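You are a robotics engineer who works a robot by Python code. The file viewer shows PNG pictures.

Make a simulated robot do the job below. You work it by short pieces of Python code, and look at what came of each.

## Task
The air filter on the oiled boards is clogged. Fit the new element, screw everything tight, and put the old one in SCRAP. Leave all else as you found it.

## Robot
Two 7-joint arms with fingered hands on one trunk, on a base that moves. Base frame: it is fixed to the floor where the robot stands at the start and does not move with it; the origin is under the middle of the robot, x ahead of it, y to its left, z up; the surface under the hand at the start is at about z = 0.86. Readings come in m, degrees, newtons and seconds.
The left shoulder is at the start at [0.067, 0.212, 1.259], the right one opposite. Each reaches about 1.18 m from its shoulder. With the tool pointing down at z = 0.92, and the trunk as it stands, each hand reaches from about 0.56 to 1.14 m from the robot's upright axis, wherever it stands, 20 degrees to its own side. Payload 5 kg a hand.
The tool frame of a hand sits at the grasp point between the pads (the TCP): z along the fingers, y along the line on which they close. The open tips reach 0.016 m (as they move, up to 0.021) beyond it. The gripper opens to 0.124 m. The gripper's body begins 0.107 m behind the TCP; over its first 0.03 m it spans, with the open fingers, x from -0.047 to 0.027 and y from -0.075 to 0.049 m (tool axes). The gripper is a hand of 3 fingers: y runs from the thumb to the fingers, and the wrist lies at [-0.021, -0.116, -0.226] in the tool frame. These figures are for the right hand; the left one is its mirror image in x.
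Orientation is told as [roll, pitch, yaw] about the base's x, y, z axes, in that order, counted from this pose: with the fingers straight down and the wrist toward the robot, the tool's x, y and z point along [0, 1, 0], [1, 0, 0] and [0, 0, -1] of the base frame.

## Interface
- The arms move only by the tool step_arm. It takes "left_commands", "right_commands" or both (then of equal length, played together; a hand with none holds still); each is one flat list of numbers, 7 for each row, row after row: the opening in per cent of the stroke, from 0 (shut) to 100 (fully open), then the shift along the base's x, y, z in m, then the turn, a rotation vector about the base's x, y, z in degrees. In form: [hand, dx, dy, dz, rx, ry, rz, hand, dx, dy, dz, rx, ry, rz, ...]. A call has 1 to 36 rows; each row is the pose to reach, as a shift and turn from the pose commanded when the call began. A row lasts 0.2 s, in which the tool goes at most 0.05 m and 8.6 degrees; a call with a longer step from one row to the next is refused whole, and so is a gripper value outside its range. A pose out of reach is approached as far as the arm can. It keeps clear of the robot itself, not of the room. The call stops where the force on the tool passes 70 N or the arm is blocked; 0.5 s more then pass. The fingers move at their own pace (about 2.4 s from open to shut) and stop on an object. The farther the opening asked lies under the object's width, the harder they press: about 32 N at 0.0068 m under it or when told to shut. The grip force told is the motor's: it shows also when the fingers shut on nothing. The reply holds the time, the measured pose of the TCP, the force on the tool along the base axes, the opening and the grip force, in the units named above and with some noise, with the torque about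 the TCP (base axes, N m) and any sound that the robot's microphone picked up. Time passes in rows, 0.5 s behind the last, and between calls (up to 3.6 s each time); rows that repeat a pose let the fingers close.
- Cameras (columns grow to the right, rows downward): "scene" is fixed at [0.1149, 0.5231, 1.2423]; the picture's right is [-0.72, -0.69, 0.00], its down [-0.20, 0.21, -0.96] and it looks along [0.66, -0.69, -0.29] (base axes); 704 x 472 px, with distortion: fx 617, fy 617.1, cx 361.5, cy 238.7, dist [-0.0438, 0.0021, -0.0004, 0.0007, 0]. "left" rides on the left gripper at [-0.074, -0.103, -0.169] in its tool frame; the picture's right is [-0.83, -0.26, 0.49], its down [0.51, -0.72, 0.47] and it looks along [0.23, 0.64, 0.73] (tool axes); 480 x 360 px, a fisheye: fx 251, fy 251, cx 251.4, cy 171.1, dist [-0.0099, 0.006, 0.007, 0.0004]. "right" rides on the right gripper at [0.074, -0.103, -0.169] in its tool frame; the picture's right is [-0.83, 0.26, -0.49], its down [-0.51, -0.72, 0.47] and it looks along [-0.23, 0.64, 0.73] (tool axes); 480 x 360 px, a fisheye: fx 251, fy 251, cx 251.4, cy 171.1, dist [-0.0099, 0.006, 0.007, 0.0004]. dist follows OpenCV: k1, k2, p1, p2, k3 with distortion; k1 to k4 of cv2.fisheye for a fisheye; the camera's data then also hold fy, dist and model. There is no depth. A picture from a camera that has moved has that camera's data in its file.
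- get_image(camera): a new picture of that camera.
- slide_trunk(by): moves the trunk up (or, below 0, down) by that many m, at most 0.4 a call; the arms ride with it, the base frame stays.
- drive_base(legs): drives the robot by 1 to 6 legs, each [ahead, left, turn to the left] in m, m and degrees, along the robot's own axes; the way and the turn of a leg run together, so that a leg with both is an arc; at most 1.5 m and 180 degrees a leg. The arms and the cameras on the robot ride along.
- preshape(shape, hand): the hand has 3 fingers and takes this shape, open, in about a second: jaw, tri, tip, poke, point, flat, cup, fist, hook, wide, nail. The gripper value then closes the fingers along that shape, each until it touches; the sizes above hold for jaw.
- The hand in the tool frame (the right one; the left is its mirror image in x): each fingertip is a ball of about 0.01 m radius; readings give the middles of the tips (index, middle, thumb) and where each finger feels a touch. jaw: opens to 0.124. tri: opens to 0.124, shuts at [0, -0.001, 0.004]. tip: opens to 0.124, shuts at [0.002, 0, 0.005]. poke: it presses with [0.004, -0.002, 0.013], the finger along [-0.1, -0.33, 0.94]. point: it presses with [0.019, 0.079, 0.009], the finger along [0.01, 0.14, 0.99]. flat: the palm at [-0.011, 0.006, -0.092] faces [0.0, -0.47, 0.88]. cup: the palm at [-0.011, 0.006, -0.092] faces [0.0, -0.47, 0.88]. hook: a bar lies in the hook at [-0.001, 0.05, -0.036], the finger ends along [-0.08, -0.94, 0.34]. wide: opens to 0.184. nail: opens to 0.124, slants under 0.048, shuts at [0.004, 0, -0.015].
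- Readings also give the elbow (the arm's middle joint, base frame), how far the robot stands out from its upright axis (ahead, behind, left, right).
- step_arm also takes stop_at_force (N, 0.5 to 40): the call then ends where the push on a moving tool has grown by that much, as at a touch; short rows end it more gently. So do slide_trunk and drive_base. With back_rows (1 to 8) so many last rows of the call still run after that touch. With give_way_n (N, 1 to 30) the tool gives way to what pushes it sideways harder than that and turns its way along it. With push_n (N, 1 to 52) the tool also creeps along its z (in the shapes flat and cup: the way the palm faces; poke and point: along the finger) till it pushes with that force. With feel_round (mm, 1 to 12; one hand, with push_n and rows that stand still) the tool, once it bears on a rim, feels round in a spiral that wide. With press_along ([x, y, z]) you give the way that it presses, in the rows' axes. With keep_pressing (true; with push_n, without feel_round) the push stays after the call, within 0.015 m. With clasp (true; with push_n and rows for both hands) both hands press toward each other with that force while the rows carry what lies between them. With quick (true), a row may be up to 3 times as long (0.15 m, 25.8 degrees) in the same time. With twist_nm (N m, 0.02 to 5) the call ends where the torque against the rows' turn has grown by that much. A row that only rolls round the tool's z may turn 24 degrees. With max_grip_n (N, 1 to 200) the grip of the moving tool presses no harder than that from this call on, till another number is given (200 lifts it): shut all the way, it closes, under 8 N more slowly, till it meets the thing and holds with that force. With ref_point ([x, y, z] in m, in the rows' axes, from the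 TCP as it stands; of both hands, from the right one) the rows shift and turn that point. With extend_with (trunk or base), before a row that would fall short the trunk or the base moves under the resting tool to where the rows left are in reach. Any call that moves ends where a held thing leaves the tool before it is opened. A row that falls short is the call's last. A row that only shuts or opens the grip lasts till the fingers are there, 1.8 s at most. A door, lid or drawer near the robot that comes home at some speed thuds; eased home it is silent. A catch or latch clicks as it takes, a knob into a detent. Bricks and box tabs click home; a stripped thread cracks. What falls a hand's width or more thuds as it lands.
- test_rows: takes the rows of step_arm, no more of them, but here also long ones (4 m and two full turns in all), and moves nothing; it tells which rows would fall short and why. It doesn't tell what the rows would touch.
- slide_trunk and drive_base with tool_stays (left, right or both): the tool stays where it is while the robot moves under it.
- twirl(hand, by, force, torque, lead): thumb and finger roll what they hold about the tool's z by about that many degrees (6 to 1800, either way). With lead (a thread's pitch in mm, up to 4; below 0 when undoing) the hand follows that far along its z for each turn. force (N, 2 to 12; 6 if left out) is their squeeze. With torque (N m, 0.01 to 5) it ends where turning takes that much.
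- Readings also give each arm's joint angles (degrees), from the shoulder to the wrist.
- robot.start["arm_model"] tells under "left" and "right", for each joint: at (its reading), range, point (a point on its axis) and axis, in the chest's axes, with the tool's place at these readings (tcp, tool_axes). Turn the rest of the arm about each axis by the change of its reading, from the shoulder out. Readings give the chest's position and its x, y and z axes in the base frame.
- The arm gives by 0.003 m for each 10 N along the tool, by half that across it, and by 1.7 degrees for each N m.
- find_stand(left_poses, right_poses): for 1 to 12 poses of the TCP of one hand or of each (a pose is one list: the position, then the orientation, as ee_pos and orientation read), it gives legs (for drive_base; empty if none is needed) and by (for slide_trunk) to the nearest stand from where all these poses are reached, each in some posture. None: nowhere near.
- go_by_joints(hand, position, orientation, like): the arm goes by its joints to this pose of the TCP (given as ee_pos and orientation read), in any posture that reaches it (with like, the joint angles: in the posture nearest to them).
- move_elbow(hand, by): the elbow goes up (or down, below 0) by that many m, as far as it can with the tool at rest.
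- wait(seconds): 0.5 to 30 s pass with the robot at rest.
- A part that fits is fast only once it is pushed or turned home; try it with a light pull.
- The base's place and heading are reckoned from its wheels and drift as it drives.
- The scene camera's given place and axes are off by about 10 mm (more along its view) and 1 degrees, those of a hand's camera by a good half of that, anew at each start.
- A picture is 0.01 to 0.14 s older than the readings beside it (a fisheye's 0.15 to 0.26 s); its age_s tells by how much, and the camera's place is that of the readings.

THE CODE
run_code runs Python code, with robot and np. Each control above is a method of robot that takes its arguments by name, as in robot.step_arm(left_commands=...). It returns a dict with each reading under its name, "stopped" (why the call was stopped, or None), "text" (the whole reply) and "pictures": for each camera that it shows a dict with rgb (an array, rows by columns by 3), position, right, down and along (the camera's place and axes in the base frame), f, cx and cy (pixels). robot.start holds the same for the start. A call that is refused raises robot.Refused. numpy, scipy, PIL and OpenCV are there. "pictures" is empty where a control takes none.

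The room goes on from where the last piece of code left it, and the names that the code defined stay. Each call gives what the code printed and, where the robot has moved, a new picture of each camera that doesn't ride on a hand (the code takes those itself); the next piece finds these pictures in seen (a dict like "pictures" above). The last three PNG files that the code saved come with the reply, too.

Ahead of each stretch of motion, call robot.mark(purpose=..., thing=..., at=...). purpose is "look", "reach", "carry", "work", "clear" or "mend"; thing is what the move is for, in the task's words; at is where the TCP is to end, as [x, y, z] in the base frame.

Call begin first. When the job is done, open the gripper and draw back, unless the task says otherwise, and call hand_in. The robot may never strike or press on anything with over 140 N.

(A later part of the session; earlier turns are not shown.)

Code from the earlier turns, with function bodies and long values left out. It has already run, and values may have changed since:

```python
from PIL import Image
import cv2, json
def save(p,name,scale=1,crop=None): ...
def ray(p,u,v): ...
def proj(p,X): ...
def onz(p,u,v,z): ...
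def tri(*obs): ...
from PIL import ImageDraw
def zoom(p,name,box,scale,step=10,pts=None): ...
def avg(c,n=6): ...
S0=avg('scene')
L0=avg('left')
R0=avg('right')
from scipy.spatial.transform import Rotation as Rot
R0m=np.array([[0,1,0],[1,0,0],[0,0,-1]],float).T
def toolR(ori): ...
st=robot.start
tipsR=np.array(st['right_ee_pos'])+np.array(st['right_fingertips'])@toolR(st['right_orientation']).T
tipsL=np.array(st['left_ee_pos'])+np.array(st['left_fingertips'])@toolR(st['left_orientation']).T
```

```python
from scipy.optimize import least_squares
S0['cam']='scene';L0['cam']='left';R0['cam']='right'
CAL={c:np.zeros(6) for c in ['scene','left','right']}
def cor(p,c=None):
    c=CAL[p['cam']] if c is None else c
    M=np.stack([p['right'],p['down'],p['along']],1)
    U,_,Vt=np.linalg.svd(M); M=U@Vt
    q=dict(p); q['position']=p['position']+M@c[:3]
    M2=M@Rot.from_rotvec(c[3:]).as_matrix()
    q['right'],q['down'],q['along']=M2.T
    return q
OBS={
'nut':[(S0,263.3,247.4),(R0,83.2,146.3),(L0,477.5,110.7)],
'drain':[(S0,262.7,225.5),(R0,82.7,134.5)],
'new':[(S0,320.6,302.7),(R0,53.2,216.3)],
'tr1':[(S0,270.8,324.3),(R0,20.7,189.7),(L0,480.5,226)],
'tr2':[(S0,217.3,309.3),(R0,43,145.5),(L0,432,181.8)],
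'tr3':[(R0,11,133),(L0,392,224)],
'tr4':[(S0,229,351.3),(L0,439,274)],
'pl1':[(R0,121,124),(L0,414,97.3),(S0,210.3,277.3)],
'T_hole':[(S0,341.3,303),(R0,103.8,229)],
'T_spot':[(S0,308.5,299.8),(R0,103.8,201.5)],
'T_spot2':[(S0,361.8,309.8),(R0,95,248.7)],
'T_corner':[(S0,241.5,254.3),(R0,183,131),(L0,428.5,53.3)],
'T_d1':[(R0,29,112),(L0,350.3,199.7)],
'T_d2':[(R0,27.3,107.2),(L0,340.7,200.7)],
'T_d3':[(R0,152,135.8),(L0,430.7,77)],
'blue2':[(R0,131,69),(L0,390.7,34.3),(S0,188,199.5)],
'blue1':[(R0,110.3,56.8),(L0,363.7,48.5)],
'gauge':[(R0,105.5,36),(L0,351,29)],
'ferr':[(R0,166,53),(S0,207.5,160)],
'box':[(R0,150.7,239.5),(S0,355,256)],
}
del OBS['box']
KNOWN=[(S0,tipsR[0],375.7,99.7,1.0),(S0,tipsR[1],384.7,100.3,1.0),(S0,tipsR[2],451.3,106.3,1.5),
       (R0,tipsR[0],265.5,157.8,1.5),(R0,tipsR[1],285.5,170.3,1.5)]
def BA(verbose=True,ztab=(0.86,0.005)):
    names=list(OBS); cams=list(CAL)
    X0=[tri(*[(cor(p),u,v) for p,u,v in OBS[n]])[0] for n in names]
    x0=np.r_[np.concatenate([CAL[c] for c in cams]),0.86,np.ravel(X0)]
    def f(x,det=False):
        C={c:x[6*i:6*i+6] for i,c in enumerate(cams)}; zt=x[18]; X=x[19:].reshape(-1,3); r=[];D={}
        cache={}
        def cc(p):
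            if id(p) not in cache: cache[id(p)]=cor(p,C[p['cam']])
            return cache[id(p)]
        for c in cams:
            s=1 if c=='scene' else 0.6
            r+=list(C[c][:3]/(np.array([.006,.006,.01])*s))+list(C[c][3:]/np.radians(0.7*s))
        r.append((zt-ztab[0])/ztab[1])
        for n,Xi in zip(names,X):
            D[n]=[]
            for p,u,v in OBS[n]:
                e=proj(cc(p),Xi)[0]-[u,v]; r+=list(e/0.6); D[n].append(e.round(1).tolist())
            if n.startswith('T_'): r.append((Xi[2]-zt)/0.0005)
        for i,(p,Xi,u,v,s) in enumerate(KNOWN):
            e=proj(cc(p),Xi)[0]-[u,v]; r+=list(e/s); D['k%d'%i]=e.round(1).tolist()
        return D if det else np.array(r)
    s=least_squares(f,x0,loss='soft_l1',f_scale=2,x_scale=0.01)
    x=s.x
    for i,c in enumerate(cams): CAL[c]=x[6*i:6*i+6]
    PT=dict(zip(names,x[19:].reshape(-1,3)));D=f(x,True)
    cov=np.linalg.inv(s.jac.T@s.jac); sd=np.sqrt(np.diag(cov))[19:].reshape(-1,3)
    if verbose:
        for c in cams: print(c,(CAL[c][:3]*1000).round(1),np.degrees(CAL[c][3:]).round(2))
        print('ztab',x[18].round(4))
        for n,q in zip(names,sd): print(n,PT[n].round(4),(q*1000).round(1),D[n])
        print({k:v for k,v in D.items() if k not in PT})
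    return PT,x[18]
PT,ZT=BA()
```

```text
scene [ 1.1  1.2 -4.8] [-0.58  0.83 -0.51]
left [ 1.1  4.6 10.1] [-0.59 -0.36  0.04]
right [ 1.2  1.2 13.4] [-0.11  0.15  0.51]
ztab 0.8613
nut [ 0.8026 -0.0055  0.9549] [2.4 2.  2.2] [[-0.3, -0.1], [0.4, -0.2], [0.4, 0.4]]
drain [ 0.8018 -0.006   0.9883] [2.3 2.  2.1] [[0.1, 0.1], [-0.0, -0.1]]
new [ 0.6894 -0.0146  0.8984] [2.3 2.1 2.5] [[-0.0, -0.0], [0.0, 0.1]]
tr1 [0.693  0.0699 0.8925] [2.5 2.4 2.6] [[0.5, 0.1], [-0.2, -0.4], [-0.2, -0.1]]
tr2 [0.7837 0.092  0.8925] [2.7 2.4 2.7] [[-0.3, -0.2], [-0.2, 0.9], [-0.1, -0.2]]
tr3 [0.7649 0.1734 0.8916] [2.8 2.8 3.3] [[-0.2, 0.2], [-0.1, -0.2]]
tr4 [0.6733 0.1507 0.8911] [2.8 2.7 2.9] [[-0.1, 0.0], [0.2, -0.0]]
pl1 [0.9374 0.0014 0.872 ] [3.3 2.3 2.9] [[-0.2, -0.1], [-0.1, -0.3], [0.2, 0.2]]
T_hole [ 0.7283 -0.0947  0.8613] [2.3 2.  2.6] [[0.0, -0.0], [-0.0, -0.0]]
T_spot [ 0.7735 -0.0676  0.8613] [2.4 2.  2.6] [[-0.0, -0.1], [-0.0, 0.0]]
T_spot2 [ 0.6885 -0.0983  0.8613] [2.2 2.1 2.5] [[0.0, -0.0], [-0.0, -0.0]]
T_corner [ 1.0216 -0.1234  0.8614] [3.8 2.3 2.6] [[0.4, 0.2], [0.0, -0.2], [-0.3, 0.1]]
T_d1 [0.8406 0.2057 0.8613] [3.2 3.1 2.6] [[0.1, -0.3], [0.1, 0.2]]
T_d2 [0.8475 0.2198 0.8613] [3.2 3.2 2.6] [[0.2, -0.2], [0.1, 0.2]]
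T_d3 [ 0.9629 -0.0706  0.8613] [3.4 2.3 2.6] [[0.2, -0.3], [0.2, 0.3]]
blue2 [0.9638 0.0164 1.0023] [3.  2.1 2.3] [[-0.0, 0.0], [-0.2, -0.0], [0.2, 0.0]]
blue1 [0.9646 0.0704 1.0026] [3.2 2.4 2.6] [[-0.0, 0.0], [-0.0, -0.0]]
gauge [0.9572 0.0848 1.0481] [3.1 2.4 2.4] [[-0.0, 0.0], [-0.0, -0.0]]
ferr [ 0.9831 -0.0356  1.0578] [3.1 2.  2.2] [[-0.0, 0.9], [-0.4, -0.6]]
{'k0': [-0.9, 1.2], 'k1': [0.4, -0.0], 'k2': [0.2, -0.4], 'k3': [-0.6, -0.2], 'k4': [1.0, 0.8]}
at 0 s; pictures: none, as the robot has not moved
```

```python
def ortho(p,name,xr,yr,z,res=0.0005,grid=0.05):
    q=cor(p)
    xs=np.arange(xr[1],xr[0],-res); ys=np.arange(yr[1],yr[0],-res)
    G=np.stack(np.meshgrid(xs,ys,indexing='ij'),-1).reshape(-1,2); G=np.c_[G,np.full(len(G),z)]
    uv=proj(q,G).reshape(len(xs),len(ys),2).astype(np.float32)
    im=Image.fromarray(cv2.remap(p['rgb'],uv[...,0],uv[...,1],cv2.INTER_CUBIC)); d=ImageDraw.Draw(im)
    for x in np.arange(np.ceil(xr[0]/grid)*grid,xr[1],grid):
        r=(xr[1]-x)/res; d.text((2,r-5),'%.3f'%x,fill='yellow')
        for y in np.arange(np.ceil(yr[0]/grid)*grid,yr[1],grid):
            c=(yr[1]-y)/res; d.line([c-3,r,c+3,r],fill='lime'); d.line([c,r-3,c,r+3],fill='lime'); d.text((c-12,2),'%.3f'%y,fill='yellow')
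    im.save(name)
ortho(R0,'o.png',(0.5,1.0),(-0.25,0.2),0.861)
def onaxis(p,u,v,xy):
    o,d=ray(cor(p),u,v); t=((np.array(xy)-o[:2])@d[:2])/(d[:2]@d[:2]); return (o+t*d).round(4)
AX=np.array([0.802,-0.006])
for n,u,v in [('drain base',262.8,232.5),('shoulder',262.9,243),('flange top',263.6,255),('collar top',264.2,279),('collar bot',264.5,287)]:
    print(n,onaxis(S0,u,v,AX))
for w,(a,b,v) in dict(bowl=(246,280,255),collar=(245.8,283,285),flange=(251.6,275.6,255.5),knob=(257.3,269.7,251),old=(254.4,273.4,268)).items():
    print(w,np.linalg.norm(onaxis(S0,a,v,AX)-onaxis(S0,b,v,AX)))
print('new',np.linalg.norm(onaxis(S0,310.6,303,PT['new'][:2])-onaxis(S0,331,303,PT['new'][:2])),np.linalg.norm(onaxis(S0,314.3,303,PT['new'][:2])-onaxis(S0,326.8,303,PT['new'][:2])))
p0=np.array(st['right_ee_pos']); tgt=np.array([0.802,-0.006,0.95]); d=tgt-p0
for y0,seq in [(0,range(0,-181,-15)),(0,range(0,181,15))]:
    rows=[100,*d,0,0,0]
    for a in list(seq)[1:]: rows+=[100,*d,0,0,a]
    print(robot.test_rows(right_commands=[float(v) for v in rows])['text'])
```

```text
drain base [ 0.8021 -0.0058  0.9777]
shoulder [ 0.8024 -0.0055  0.9616]
flange top [ 0.8022 -0.0058  0.9429]
collar top [ 0.8025 -0.0054  0.905 ]
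collar bot [ 0.8025 -0.0054  0.8921]
bowl 0.04969144795636368
collar 0.05527938132794177
flange 0.03511481168965596
knob 0.01812015452472743
old 0.028052450873319434
new 0.0282329594623022 0.017336954749897708
every row is in reach
right fingertips at the last pose, as now bent (base frame): [[0.731, -0.015, 0.946], [0.73, 0.01, 0.945], [0.874, -0.006, 0.948]]
right hand would fall short: row 5, 6, 7, 8, 9, 10, 11, 12, 13 (row 5: joint 7 at its end (1 is at the shoulder); short by 0.0 m and 8.0 degrees; another posture of the arm reaches the last pose; with extend_with the robot looks for a place from which the rows are in reach)
right fingertips at the last pose, as now bent (base frame): [[0.731, -0.015, 0.946], [0.73, 0.01, 0.945], [0.874, -0.006, 0.948]]
at 0 s; pictures: scene, o.png
```

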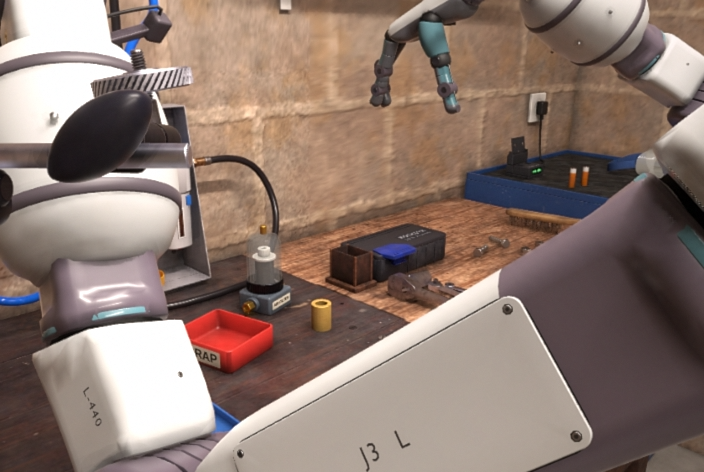

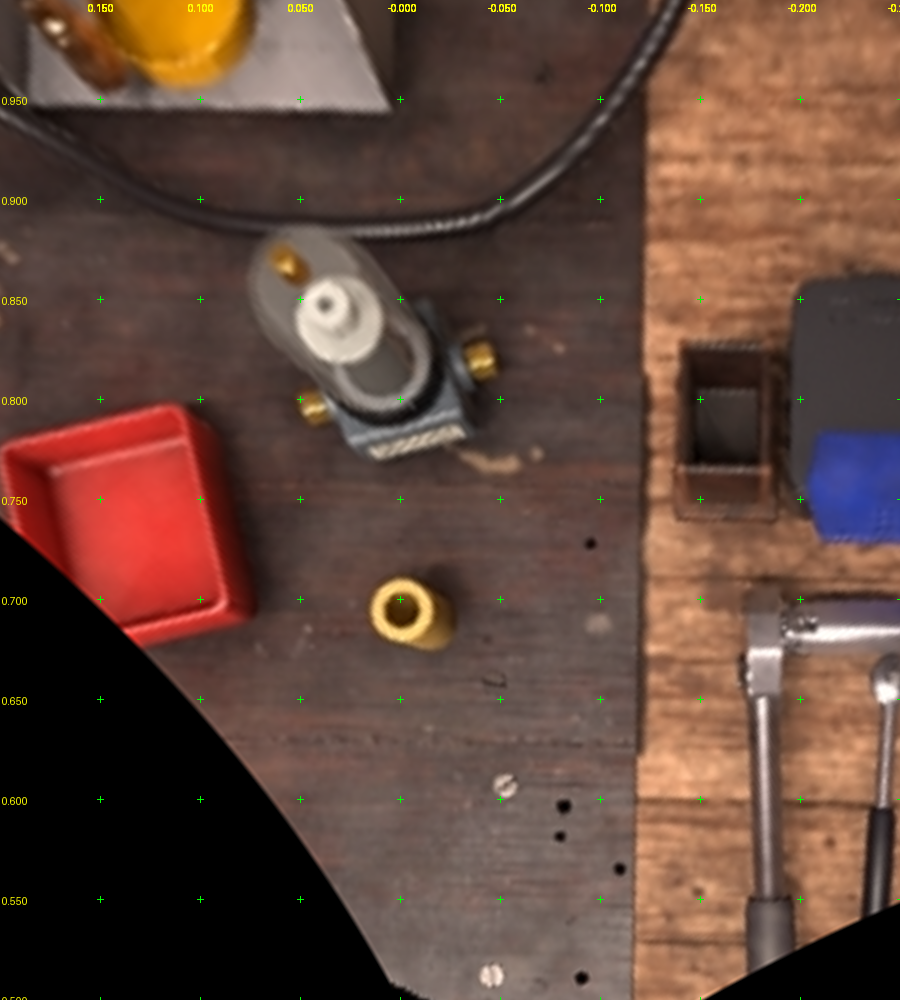

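```python
from scipy.interpolate import PchipInterpolator
ST=dict(robot.start)
CMD={h:dict(p=np.array(ST[h+'_ee_pos']),R=Rot.identity(),g=100.) for h in ['left','right']}
LOG=[]
def upd(r,show=('right',)):
    ST.update({k:v for k,v in r.items() if k!='pictures'}); LOG.append({k:v for k,v in r.items() if k!='pictures'})
    if r.get('stopped'): print('STOPPED:',r['stopped'])
    for h in show:
        print('t',r.get('clock'),h,r[h+'_ee_pos'],r[h+'_orientation'],'F',r[h+'_ft_force'],'T',r[h+'_torque'],'w',r[h+'_gripper_width'],'g',r[h+'_grasp_force'])
    return r
def sync(h):
    CMD[h]['p']=np.array(ST[h+'_ee_pos']); CMD[h]['R']=Rot.from_euler('xyz',ST[h+'_orientation'],degrees=True)
def yawR(a): return Rot.from_euler('z',a,degrees=True)
def mkrows(h,way,v=0.035,w=7.5,n=None,ease=True):
    c=CMD[h]; K=[np.r_[c['g'],0,0,0,0,0,0]]
    for p,a,g in way:
        Rr=a if isinstance(a,Rot) else yawR(a)
        K.append(np.r_[g,np.array(p)-c['p'],np.degrees((Rr*c['R'].inv()).as_rotvec())])
    K=np.array(K); dK=np.diff(K,axis=0)
    seg=np.maximum.reduce([np.linalg.norm(dK[:,1:4],axis=1)/v,np.linalg.norm(dK[:,4:],axis=1)/w,np.full(len(dK),0.3)])
    t=np.r_[0,np.cumsum(seg)]; f=PchipInterpolator(t,K)
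    N=n or max(1,int(np.ceil(t[-1]*(1.15 if ease else 1))))
    while True:
        s=np.arange(1,N+1)/N
        if ease: s=0.6*s+0.4*(3*s*s-2*s**3)
        rows=f(s*t[-1]); d=np.diff(np.vstack([K[0],rows]),axis=0)
        if np.linalg.norm(d[:,1:4],axis=1).max()<0.049 and np.linalg.norm(d[:,4:],axis=1).max()<max(8.5,w*1.2 if w>9 else 0): break
        N+=1
    rows[:,0]=rows[:,0].clip(0,100)
    return rows
def play(rows,show=None,**kw):
    n=max(len(x) for x in rows.values()); a={}
    for h,x in rows.items():
        x=np.vstack([x]+[x[-1:]]*(n-len(x))); a[h+'_commands']=[float(v) for v in x.ravel()]
    r=robot.step_arm(**a,**kw); upd(r,show or tuple(rows))
    for h,x in rows.items():
        if r['stopped'] or 'push_n' in kw or 'give_way_n' in kw: sync(h)
        else:
            CMD[h]['p']=CMD[h]['p']+x[-1][1:4]; CMD[h]['R']=Rot.from_rotvec(x[-1][4:],degrees=True)*CMD[h]['R']
        CMD[h]['g']=x[-1][0]
    return r
def go(h,way,v=0.035,w=7.5,n=None,ease=True,hold=0,**kw):
    x=mkrows(h,way,v,w,n,ease)
    if hold: x=np.vstack([x]+[x[-1:]]*hold)
    return play({h:x},**kw)
def tips(h):
    return np.array(ST[h+'_ee_pos'])+np.array(ST[h+'_fingertips'])@toolR(ST[h+'_orientation']).T
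def shot(c,n=4):
    p=avg(c,n); p['cam']=c; return p
robot.mark(purpose='reach',thing='air filter bowl',at=[0.802,-0.006,0.95])
r=upd(robot.preshape(shape='tri',hand='right'))
r=go('right',[((0.785,-0.07,1.09),-35,85),((0.802,-0.006,1.025),-50,75)])
print(r['text'])
R1=shot('right');S1=shot('scene');L1=shot('left')
pts=np.array([PT['drain'],PT['nut'],PT['new']])
zoom(R1,'r.png',(0,0,480,360),3,step=20,pts=proj(cor(R1),np.vstack([pts,tips('right')])))
zoom(S1,'s.png',(180,130,360,340),5,pts=proj(cor(S1),np.vstack([pts,tips('right')])))
```

```text
t 0.9 right [0.7192, -0.2422, 1.1591] [0.0, -0.1, 0.0] F [-0.5, -0.3, -0.3] T [-0.05, -0.01, -0.01] w 0.1228 g 0.0
t 3.4 right [0.8025, -0.0053, 1.0234] [0.1, 0.1, -50.1] F [0.0, 1.1, 0.0] T [-0.01, 0.0, 0.0] w 0.0974 g 0.1
clock: 3.4
left_ee_pos: [0.7799, 0.2919, 1.069]
left_orientation: [0.0, 0.0, 0.0]
left_ft_force: [0.5, 0.6, 0.5]
left_torque: [0.0, 0.01, -0.03]
left_gripper_width: 0.1237
left_grasp_force: 0.1
left_shape: jaw
left_fingertips: [[-0.0089, 0.071, 0.0045], [0.016, 0.0707, 0.0051], [-0.0008, -0.0717, 0.0011]]
left_joint angles: [67.3, 20.0, -3.8, 106.9, 21.5, -109.4, 9.7]
left_elbow: [0.3947, 0.3729, 0.9445]
right_ee_pos: [0.8025, -0.0053, 1.0234]
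right_orientation: [0.1, 0.1, -50.1]
right_ft_force: [0.0, 1.1, 0.0]
right_torque: [-0.01, 0.0, 0.0]
right_gripper_width: 0.0974
right_grasp_force: 0.1
right_shape: tri
right_fingertips: [[0.0123, 0.0571, 0.0044], [-0.0129, 0.0546, 0.0049], [0.0002, -0.0584, 0.0032]]
right_joint angles: [120.9, 18.8, -98.5, 89.8, -116.8, 102.0, -61.1]
right_elbow: [0.5298, -0.3306, 1.2985]
right joints allow a turn about the tool's z of: [260.0, -100.0]
trunk travel left (down, up): [-0.452, 0.112]
robot x, y, heading: [0.0006, 0.0031, -0.0]
stands out: [0.875, 0.26, 0.451, 0.412]
chest position: [0.0501, -0.0012, 1.2696]
chest axes: [[0.9029, -0.0002, -0.4299], [0.0, 1.0, -0.0003], [0.4299, 0.0002, 0.9029]]
at 3 s; pictures: scene, r.png, s.png
```

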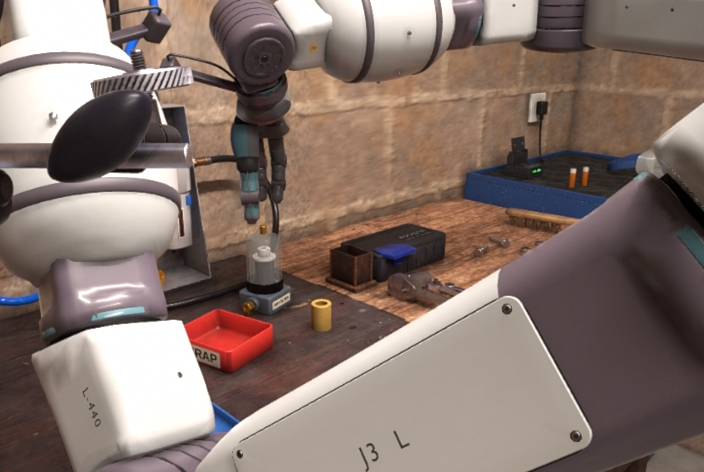

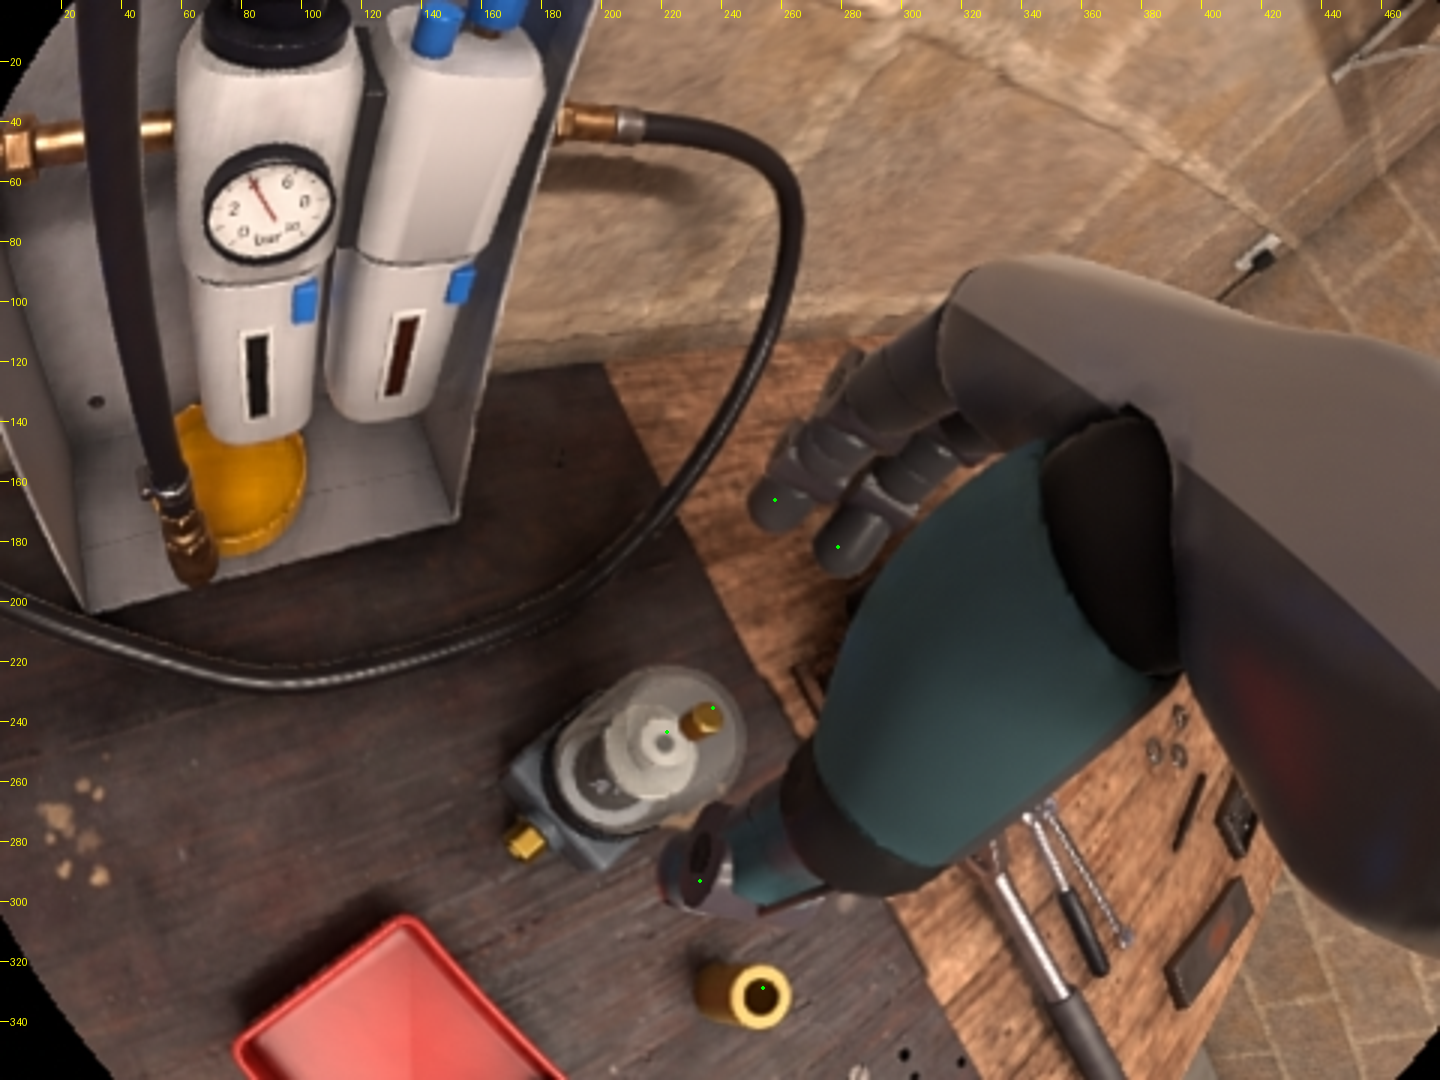

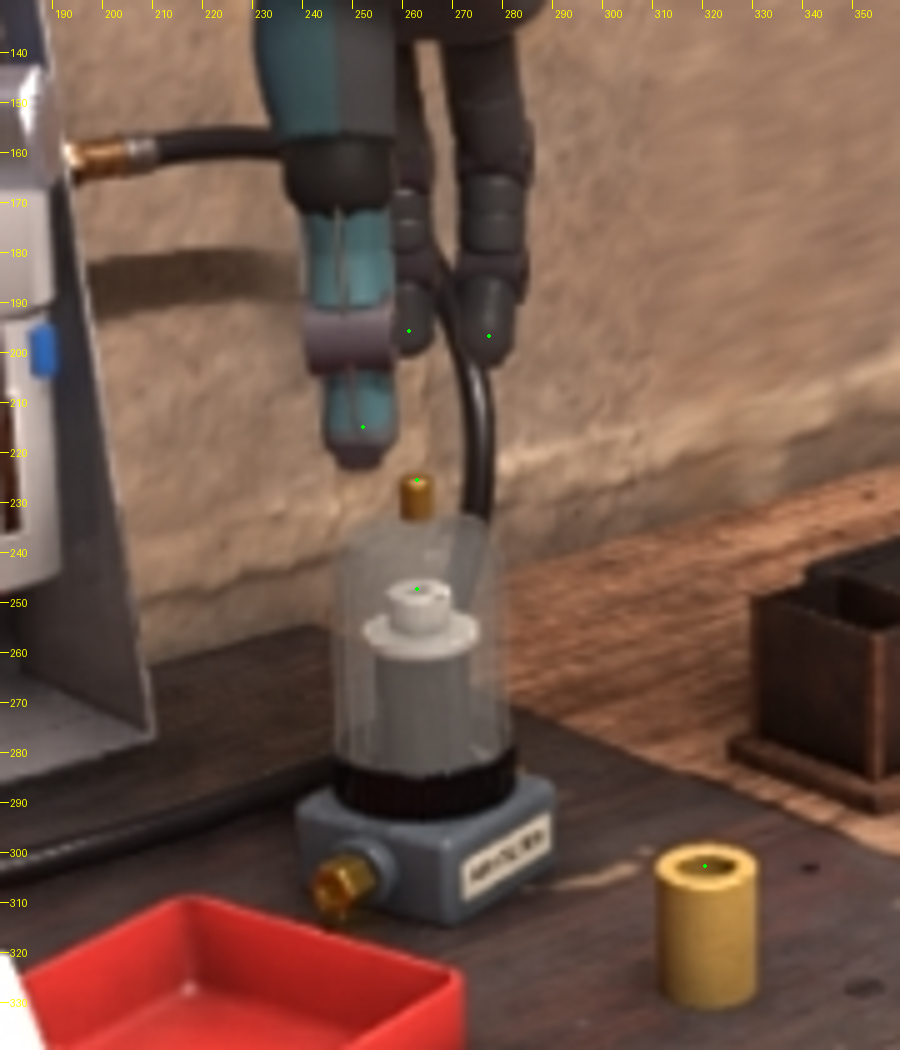

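```python
OBS['nut'].append((R1,221,247));OBS['drain'].append((R1,236,239.3));OBS['new'].append((R1,253.2,331.5))
OBS['tr2'].append((R1,134.8,305.5));OBS['tr3'].append((R1,79,349));OBS['pl1'].append((R1,152,172.7))
OBS['T_corner'].append((R1,200.7,120));OBS['T_d1'].append((R1,32.7,291));OBS['T_d2'].append((R1,21,288.7));OBS['T_d3'].append((R1,186,152))
OBS['blue2'].append((R1,153,94.5));OBS['blue1'].append((R1,100.8,100));OBS['ferr'].append((R1,209.5,41))
t=tips('right')
KNOWN+=[(S1,t[1],277.3,197,1.0),(S1,t[2],251.3,215.5,1.0),(S1,t[0],260.7,194.5,1.0),(R1,t[0],257.7,167.5,1.5),(R1,t[1],279.5,182.5,1.5)]
PT,ZT=BA()
zoom(R1,'r.png',(160,210,280,350),8,pts=proj(cor(R1),np.array([PT['drain'],PT['nut'],PT['new']])))
```

```text
scene [ 1.9  0.3 -7.9] [-0.68  0.82 -0.63]
left [0.2 6.3 8.8] [-0.82 -0.36  0.06]
right [ 3.5  0.3 14.1] [-0.11 -0.38  0.13]
ztab 0.8609
nut [ 0.8005 -0.004   0.9546] [0.8 1.1 1.1] [[-0.4, -0.0], [0.2, -0.1], [0.4, 0.3], [0.0, -0.1]]
drain [ 0.7999 -0.0045  0.9879] [0.9 1.1 1.1] [[-0.0, 0.2], [-0.3, -0.0], [0.1, -0.2]]
new [ 0.6872 -0.0137  0.8982] [1.1 1.3 1.1] [[0.1, 0.0], [-0.2, -0.0], [-0.0, -0.1]]
tr1 [0.6903 0.0713 0.8924] [1.2 1.5 1.3] [[0.7, 0.3], [-0.3, -0.7], [-0.2, -0.2]]
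tr2 [0.7813 0.0942 0.8923] [1.  1.3 1.3] [[-0.8, -0.0], [-0.2, 0.5], [-0.5, -0.2], [0.8, 0.1]]
tr3 [0.7615 0.175  0.8918] [1.1 1.6 1.9] [[-0.1, 0.1], [0.2, 0.0], [-0.1, -0.1]]
tr4 [0.6704 0.1524 0.8914] [1.5 1.6 1.6] [[-0.1, 0.0], [0.1, -0.0]]
pl1 [0.9346 0.0033 0.8718] [1.1 1.1 1.6] [[-0.1, 0.0], [0.0, -0.5], [0.2, 0.1], [-0.3, 0.1]]
T_hole [ 0.7266 -0.094   0.8609] [1.2 1.4 1.1] [[-0.0, -0.1], [-0.0, 0.0]]
T_spot [ 0.7716 -0.0665  0.8609] [1.3 1.4 1.1] [[-0.1, -0.1], [-0.0, 0.1]]
T_spot2 [ 0.6869 -0.0979  0.8609] [1.3 1.5 1.1] [[0.0, -0.0], [-0.0, -0.0]]
T_corner [ 1.0179 -0.1209  0.861 ] [1.4 1.1 1.1] [[0.4, 0.2], [-0.0, 0.3], [-0.1, 0.1], [-0.4, -0.4]]
T_d1 [0.8378 0.2077 0.8609] [1.2 1.6 1.2] [[0.6, -0.6], [0.0, 0.1], [0.1, 0.3]]
T_d2 [0.8446 0.2219 0.8609] [1.2 1.7 1.2] [[0.7, -0.4], [0.1, 0.2], [0.0, 0.2]]
T_d3 [ 0.9601 -0.0677  0.8609] [1.1 1.1 1.1] [[0.0, -0.3], [-0.0, 0.4], [0.2, -0.1]]
blue2 [0.961  0.0186 1.0019] [1.2 1.1 1.3] [[-0.2, 0.2], [-0.0, 0.0], [0.1, 0.1], [-0.0, -0.2]]
blue1 [0.9619 0.0729 1.0023] [1.6 1.2 1.7] [[-0.1, 0.0], [-0.2, 0.1], [0.1, -0.0]]
gauge [0.9547 0.0869 1.0478] [1.7 1.4 1.7] [[-0.0, 0.1], [-0.0, -0.0]]
ferr [ 0.9804 -0.0339  1.0574] [1.3 1.2 1.3] [[-0.2, 1.2], [-0.2, -0.6], [-0.1, -0.2]]
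{'k0': [-1.1, 1.1], 'k1': [0.2, -0.1], 'k2': [-0.3, -0.3], 'k3': [-0.5, 0.8], 'k4': [1.1, 1.9], 'k5': [-0.1, -0.7], 'k6': [0.7, -1.1], 'k7': [0.5, 0.6], 'k8': [-0.1, -0.2], 'k9': [-0.8, 0.6]}
at 3 s; pictures: r.png
```

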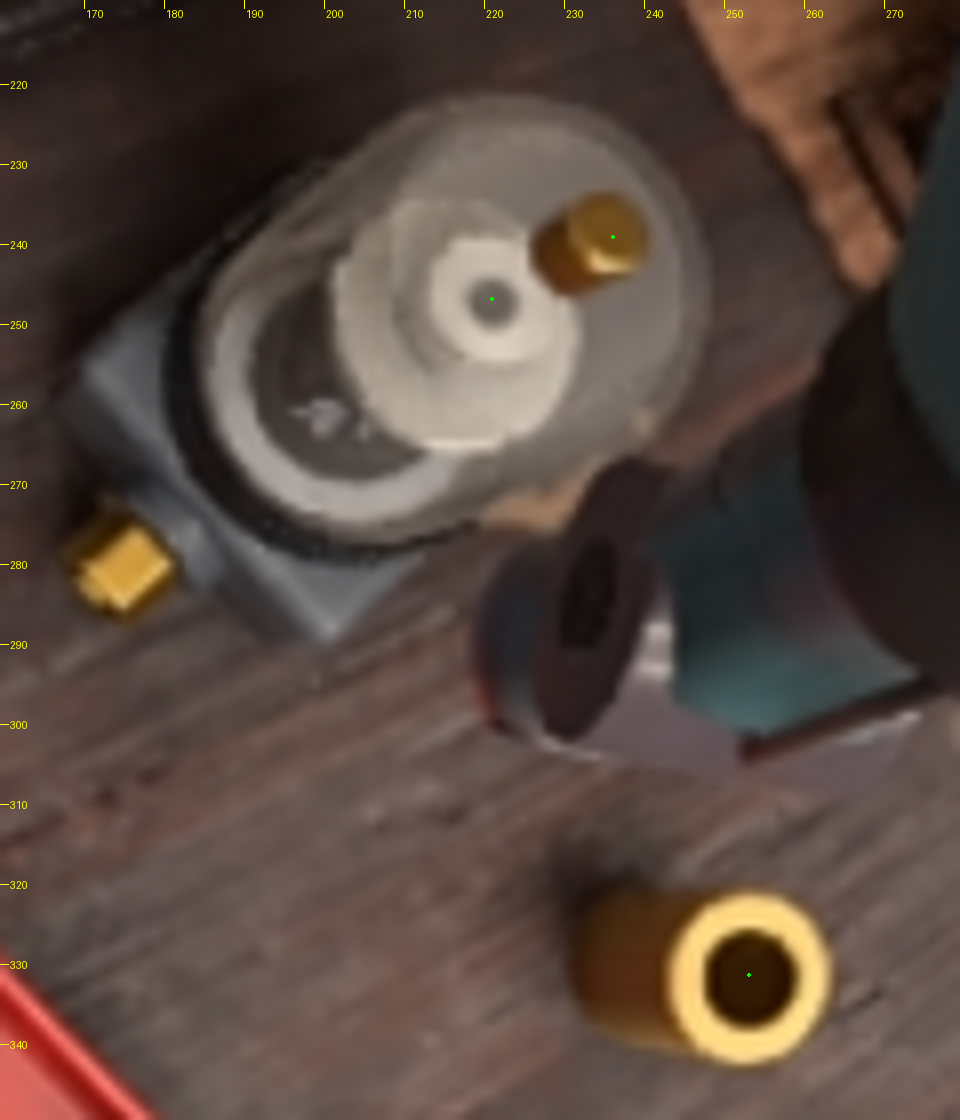

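```python
AX=np.array([0.8002,-0.0042])
r=go('right',[((*AX,0.995),-50,62),((*AX,0.948),-50,52)],v=0.025)
r=go('right',[((*AX,0.948),-50,0)],n=1,hold=3,max_grip_n=25)
print(r['text'])
def circ(t):
    A=np.c_[2*t[:,:2],np.ones(3)]; s=np.linalg.solve(A,(t[:,:2]**2).sum(1)); return s[:2].round(4),np.sqrt(s[2]+s[:2]@s[:2]).round(4)
print(tips('right'),circ(tips('right')))
R2=shot('right');S2=shot('scene')
zoom(R2,'r.png',(150,150,330,330),5,step=20)
zoom(S2,'s.png',(200,170,340,340),6)
```

```text
t 4.7 right [0.7995, -0.0045, 0.9483] [0.1, 0.1, -50.0] F [-0.4, 0.8, 1.1] T [-0.01, -0.03, 0.01] w 0.0678 g 0.1
t 6.6 right [0.8006, -0.0032, 0.9478] [0.1, 0.0, -50.0] F [0.8, 0.3, -0.1] T [-0.1, -0.02, -0.03] w 0.0412 g 24.7
clock: 6.6
left_ee_pos: [0.7798, 0.2914, 1.0694]
left_orientation: [0.0, 0.0, 0.0]
left_ft_force: [0.1, -0.5, 0.3]
left_mean force: [0.16, 0.0, 0.01]
left_torque: [0.02, 0.05, -0.02]
left_gripper_width: 0.1237
left_grasp_force: 0.0
left_shape: jaw
left_fingertips: [[-0.0089, 0.071, 0.0045], [0.016, 0.0707, 0.0051], [-0.0008, -0.0717, 0.0011]]
left_joint angles: [67.3, 20.0, -3.8, 106.9, 21.5, -109.4, 9.7]
left_elbow: [0.3947, 0.3729, 0.9445]
right_ee_pos: [0.8006, -0.0032, 0.9478]
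right_orientation: [0.1, 0.0, -50.0]
right_ft_force: [0.8, 0.3, -0.1]
right_mean force: [0.61, -0.35, 0.17]
right_torque: [-0.1, -0.02, -0.03]
right_gripper_width: 0.0412
right_grasp_force: 24.7
right_shape: tri
right_fingertips: [[0.0128, 0.0299, 0.0053], [-0.0129, 0.0311, 0.0042], [-0.0002, -0.0324, 0.0021]]
right_touch: [[0.0091, 0.0237, 0.0044], [-0.0112, 0.0247, 0.0052], [-0.0015, -0.0241, 0.0033]]
right_joint angles: [116.1, 18.1, -101.3, 89.1, -120.7, 98.4, -58.4]
right_elbow: [0.5341, -0.3271, 1.2576]
right joints allow a turn about the tool's z of: [250.0, -100.0]
trunk travel left (down, up): [-0.452, 0.112]
robot x, y, heading: [0.0006, 0.0031, -0.0]
stands out: [0.875, 0.26, 0.45, 0.409]
chest position: [0.05, -0.0017, 1.2697]
chest axes: [[0.9029, 0.0, -0.4298], [0.0, 1.0, 0.0001], [0.4298, -0.0001, 0.9029]]
[[ 0.82963179 -0.01787111  0.94252235]
 [ 0.81071435 -0.03531122  0.94357749]
 [ 0.77962328  0.02149364  0.94569965]] (array([ 0.7997, -0.0044]), np.float64(0.0328))
at 7 s; pictures: scene, r.png, s.png
```

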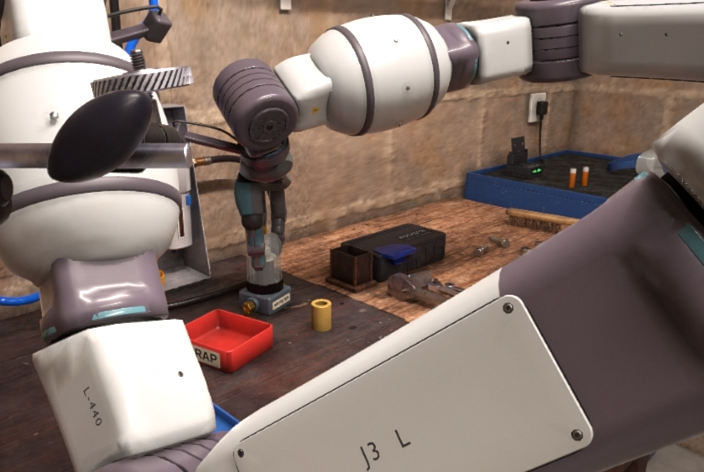

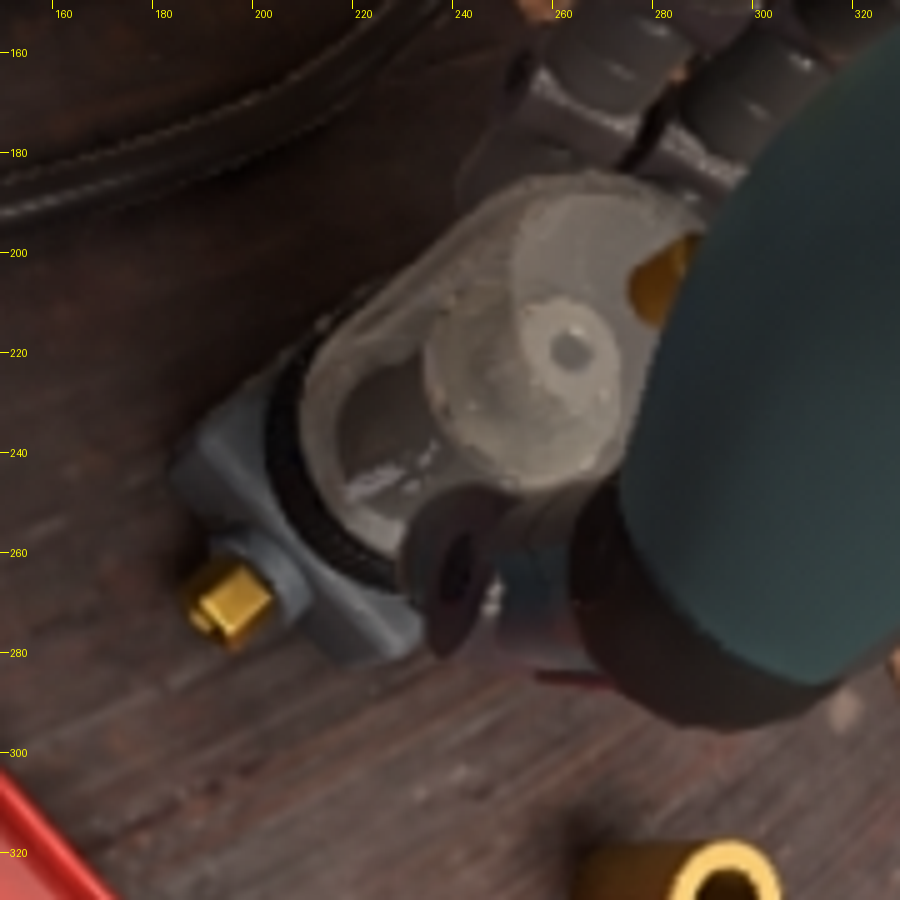

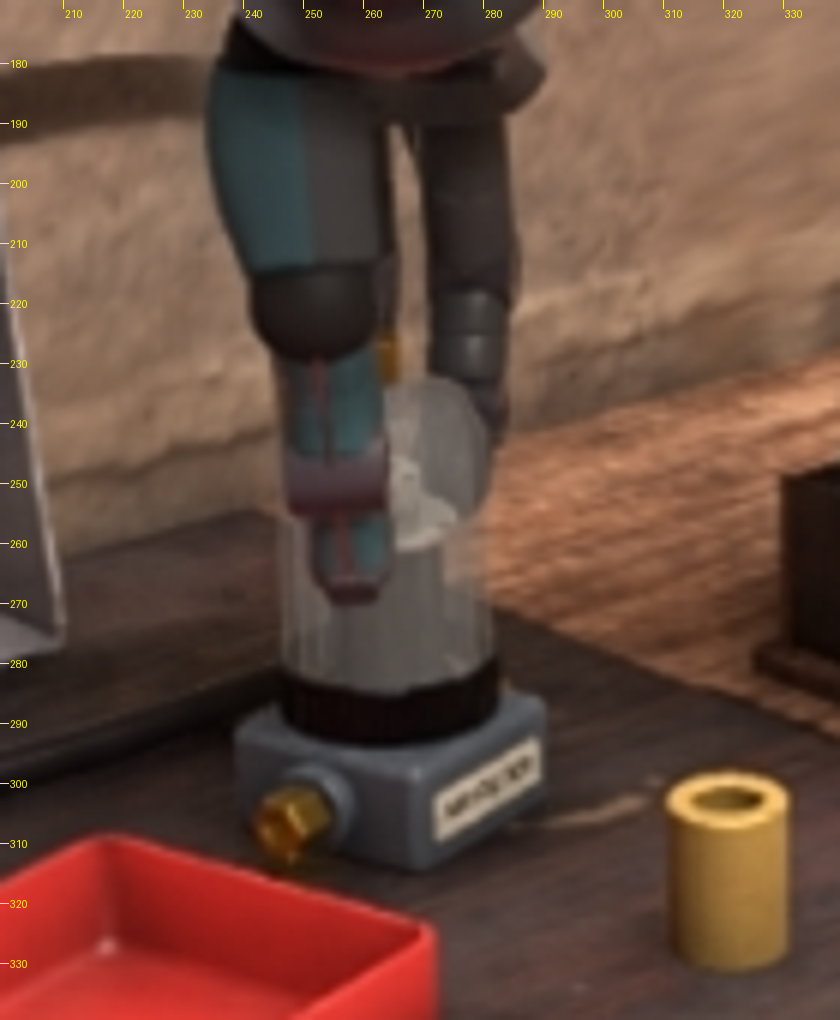

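```python
AX=np.array([0.7999,-0.0042])
robot.mark(purpose='work',thing='air filter bowl (unscrew)',at=[*AX,0.949])
r=go('right',[((*AX,0.948),-45,0)],n=2,ease=False,twist_nm=2.5)
print(r['right_fingertips'])
r=go('right',[((*AX,0.9481),-35,0)],n=3,ease=False,twist_nm=2.5)
print(r['right_fingertips'],circ(tips('right')))
R3=shot('right');S3=shot('scene')
zoom(R3,'r.png',(150,150,330,330),5,step=20)
zoom(S3,'s.png',(200,170,340,340),6)
```

```text
t 7.3 right [0.7996, -0.0041, 0.9472] [-0.1, -0.2, -45.0] F [-0.1, 0.7, 0.0] T [0.02, 0.04, -0.05] w 0.0411 g 25.1
[[0.0128, 0.0299, 0.0053], [-0.0129, 0.0311, 0.0042], [0.0011, -0.0326, 0.003]]
t 8.4 right [0.8001, -0.004, 0.9473] [-0.3, -0.4, -35.3] F [-0.2, -0.4, 0.1] T [0.02, -0.04, -0.05] w 0.0407 g 25.4
[[0.0128, 0.0299, 0.0053], [-0.0129, 0.0311, 0.0042], [0.0011, -0.0326, 0.003]] (array([ 0.7995, -0.0054]), np.float64(0.0329))
at 8 s; pictures: scene, r.png, s.png
```

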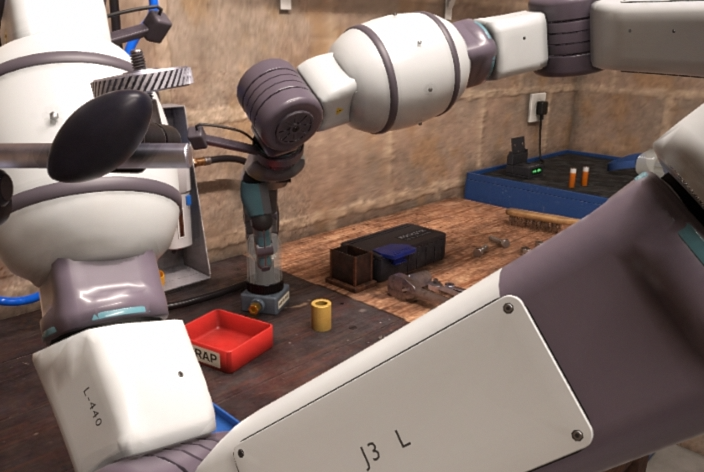

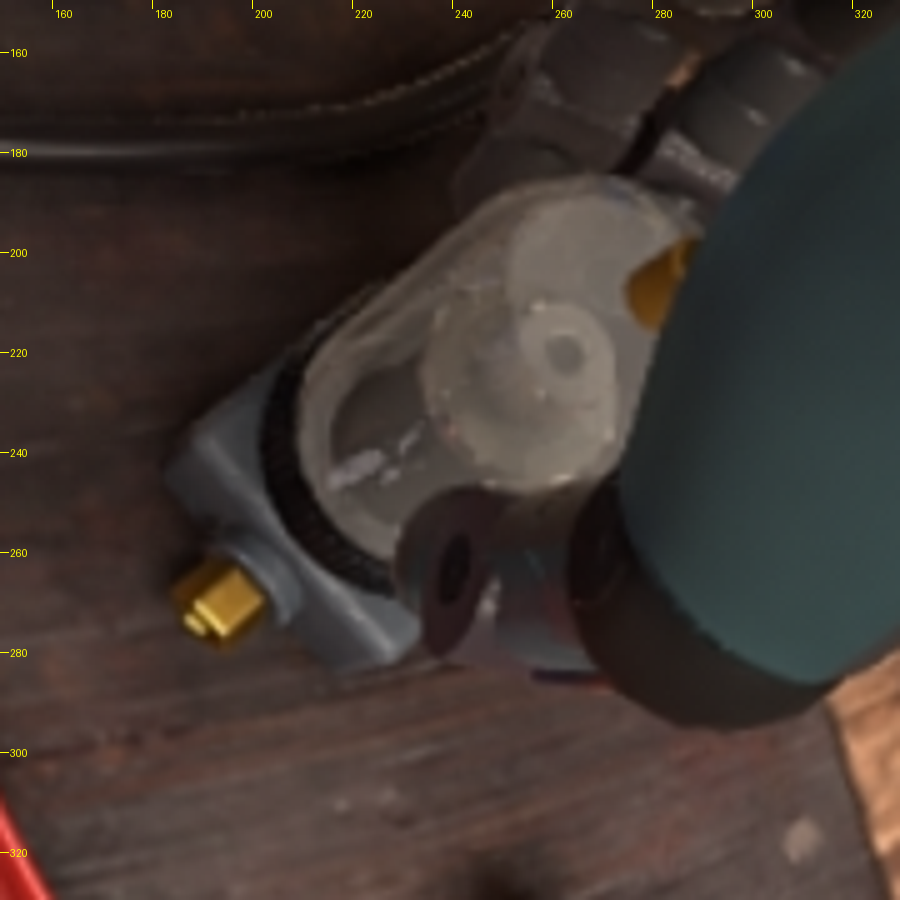

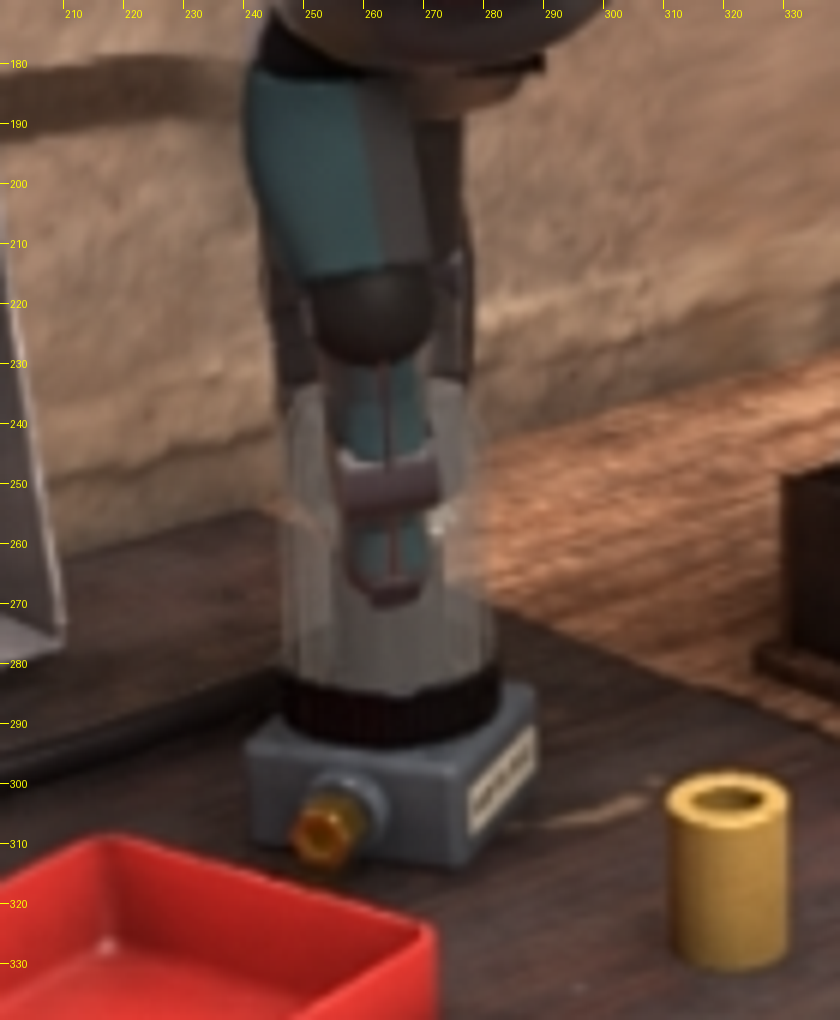

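```python
def boxpts(c,phi,a,b,z0,z1,n=12):
    Rz=yawR(phi).as_matrix(); C=np.array([[a,b],[-a,b],[-a,-b],[a,-b]]); out=[]
    for i in range(4):
        for s in np.linspace(0,1,n):
            q=C[i]*(1-s)+C[(i+1)%4]*s
            out+=[[*q,z0],[*q,z1],[*C[i],z0+s*(z1-z0)]]
    return np.array(out)@Rz.T+[*c,0]
def ring(c,r,z,n=36):
    a=np.linspace(0,2*np.pi,n,endpoint=False); return np.c_[c[0]+r*np.cos(a),c[1]+r*np.sin(a),np.full(n,z)]
for u,v in [(238.7,290.8),(268.7,297.8),(290.3,286.2)]: print(onz(cor(S0),u,v,0.887)-[*AX,0])
for u,v in [(269,314.8),(290.3,302.8)]: print(onz(cor(S0),u,v,0.861)-[*AX,0])
for u,v in [(168.5,256),(200.5,290.5)]: print(onz(cor(R1),u,v,0.887)-[*AX,0])
B=boxpts(AX,13,0.028,0.028,0.861,0.887)
zoom(S0,'s.png',(225,260,305,330),10,pts=proj(cor(S0),np.vstack([B,ring(AX,0.0275,0.889),ring(AX,0.0275,0.902)])))
zoom(R1,'r.png',(160,210,260,300),9,pts=proj(cor(R1),B))
zoom(R0,'r0.png',(55,140,115,200),12,pts=proj(cor(R0),B))
def holdR(phi,th): return yawR(phi)*Rot.from_euler('x',-th,degrees=True)
for phi in (0,13,28):
  for th in (50,60):
    Rr=holdR(phi,th); tz=Rr.apply([0,0,-1]); p=np.array([*AX,0.877])+yawR(phi).apply([0,0.01,0])
    rows=[]
    for s in (0.08,0.04,0):
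        rows+=[60,*(p-tz*s-CMD['left']['p']),*np.degrees(Rr.as_rotvec())]
    print(phi,th,robot.test_rows(left_commands=[float(v) for v in rows])['text'])
```

```text
[0.02483412 0.0299043  0.887     ]
[-0.02756295  0.01465116  0.887     ]
[-0.01540012 -0.0370982   0.887     ]
[-0.02927688  0.01653806  0.861     ]
[-0.01783806 -0.03428361  0.861     ]
[0.01874059 0.03596306 0.887     ]
[-0.03524473  0.01949133  0.887     ]
0 50 every row is in reach
left fingertips at the last pose, as now bent (base frame): [[0.87, -0.002, 0.881], [0.87, 0.013, 0.862], [0.727, 0.005, 0.876]]
0 60 every row is in reach
left fingertips at the last pose, as now bent (base frame): [[0.87, -0.001, 0.883], [0.87, 0.01, 0.861], [0.727, 0.005, 0.876]]
13 50 every row is in reach
left fingertips at the last pose, as now bent (base frame): [[0.868, 0.014, 0.881], [0.865, 0.029, 0.862], [0.727, -0.011, 0.876]]
13 60 every row is in reach
left fingertips at the last pose, as now bent (base frame): [[0.868, 0.015, 0.883], [0.866, 0.026, 0.861], [0.728, -0.012, 0.876]]
28 50 every row is in reach
left fingertips at the last pose, as now bent (base frame): [[0.862, 0.031, 0.881], [0.854, 0.045, 0.862], [0.732, -0.03, 0.876]]
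28 60 every row is in reach
left fingertips at the last pose, as now bent (base frame): [[0.861, 0.032, 0.883], [0.856, 0.042, 0.861], [0.732, -0.03, 0.876]]
at 8 s; pictures: scene, s.png, r.png, r0.png
```

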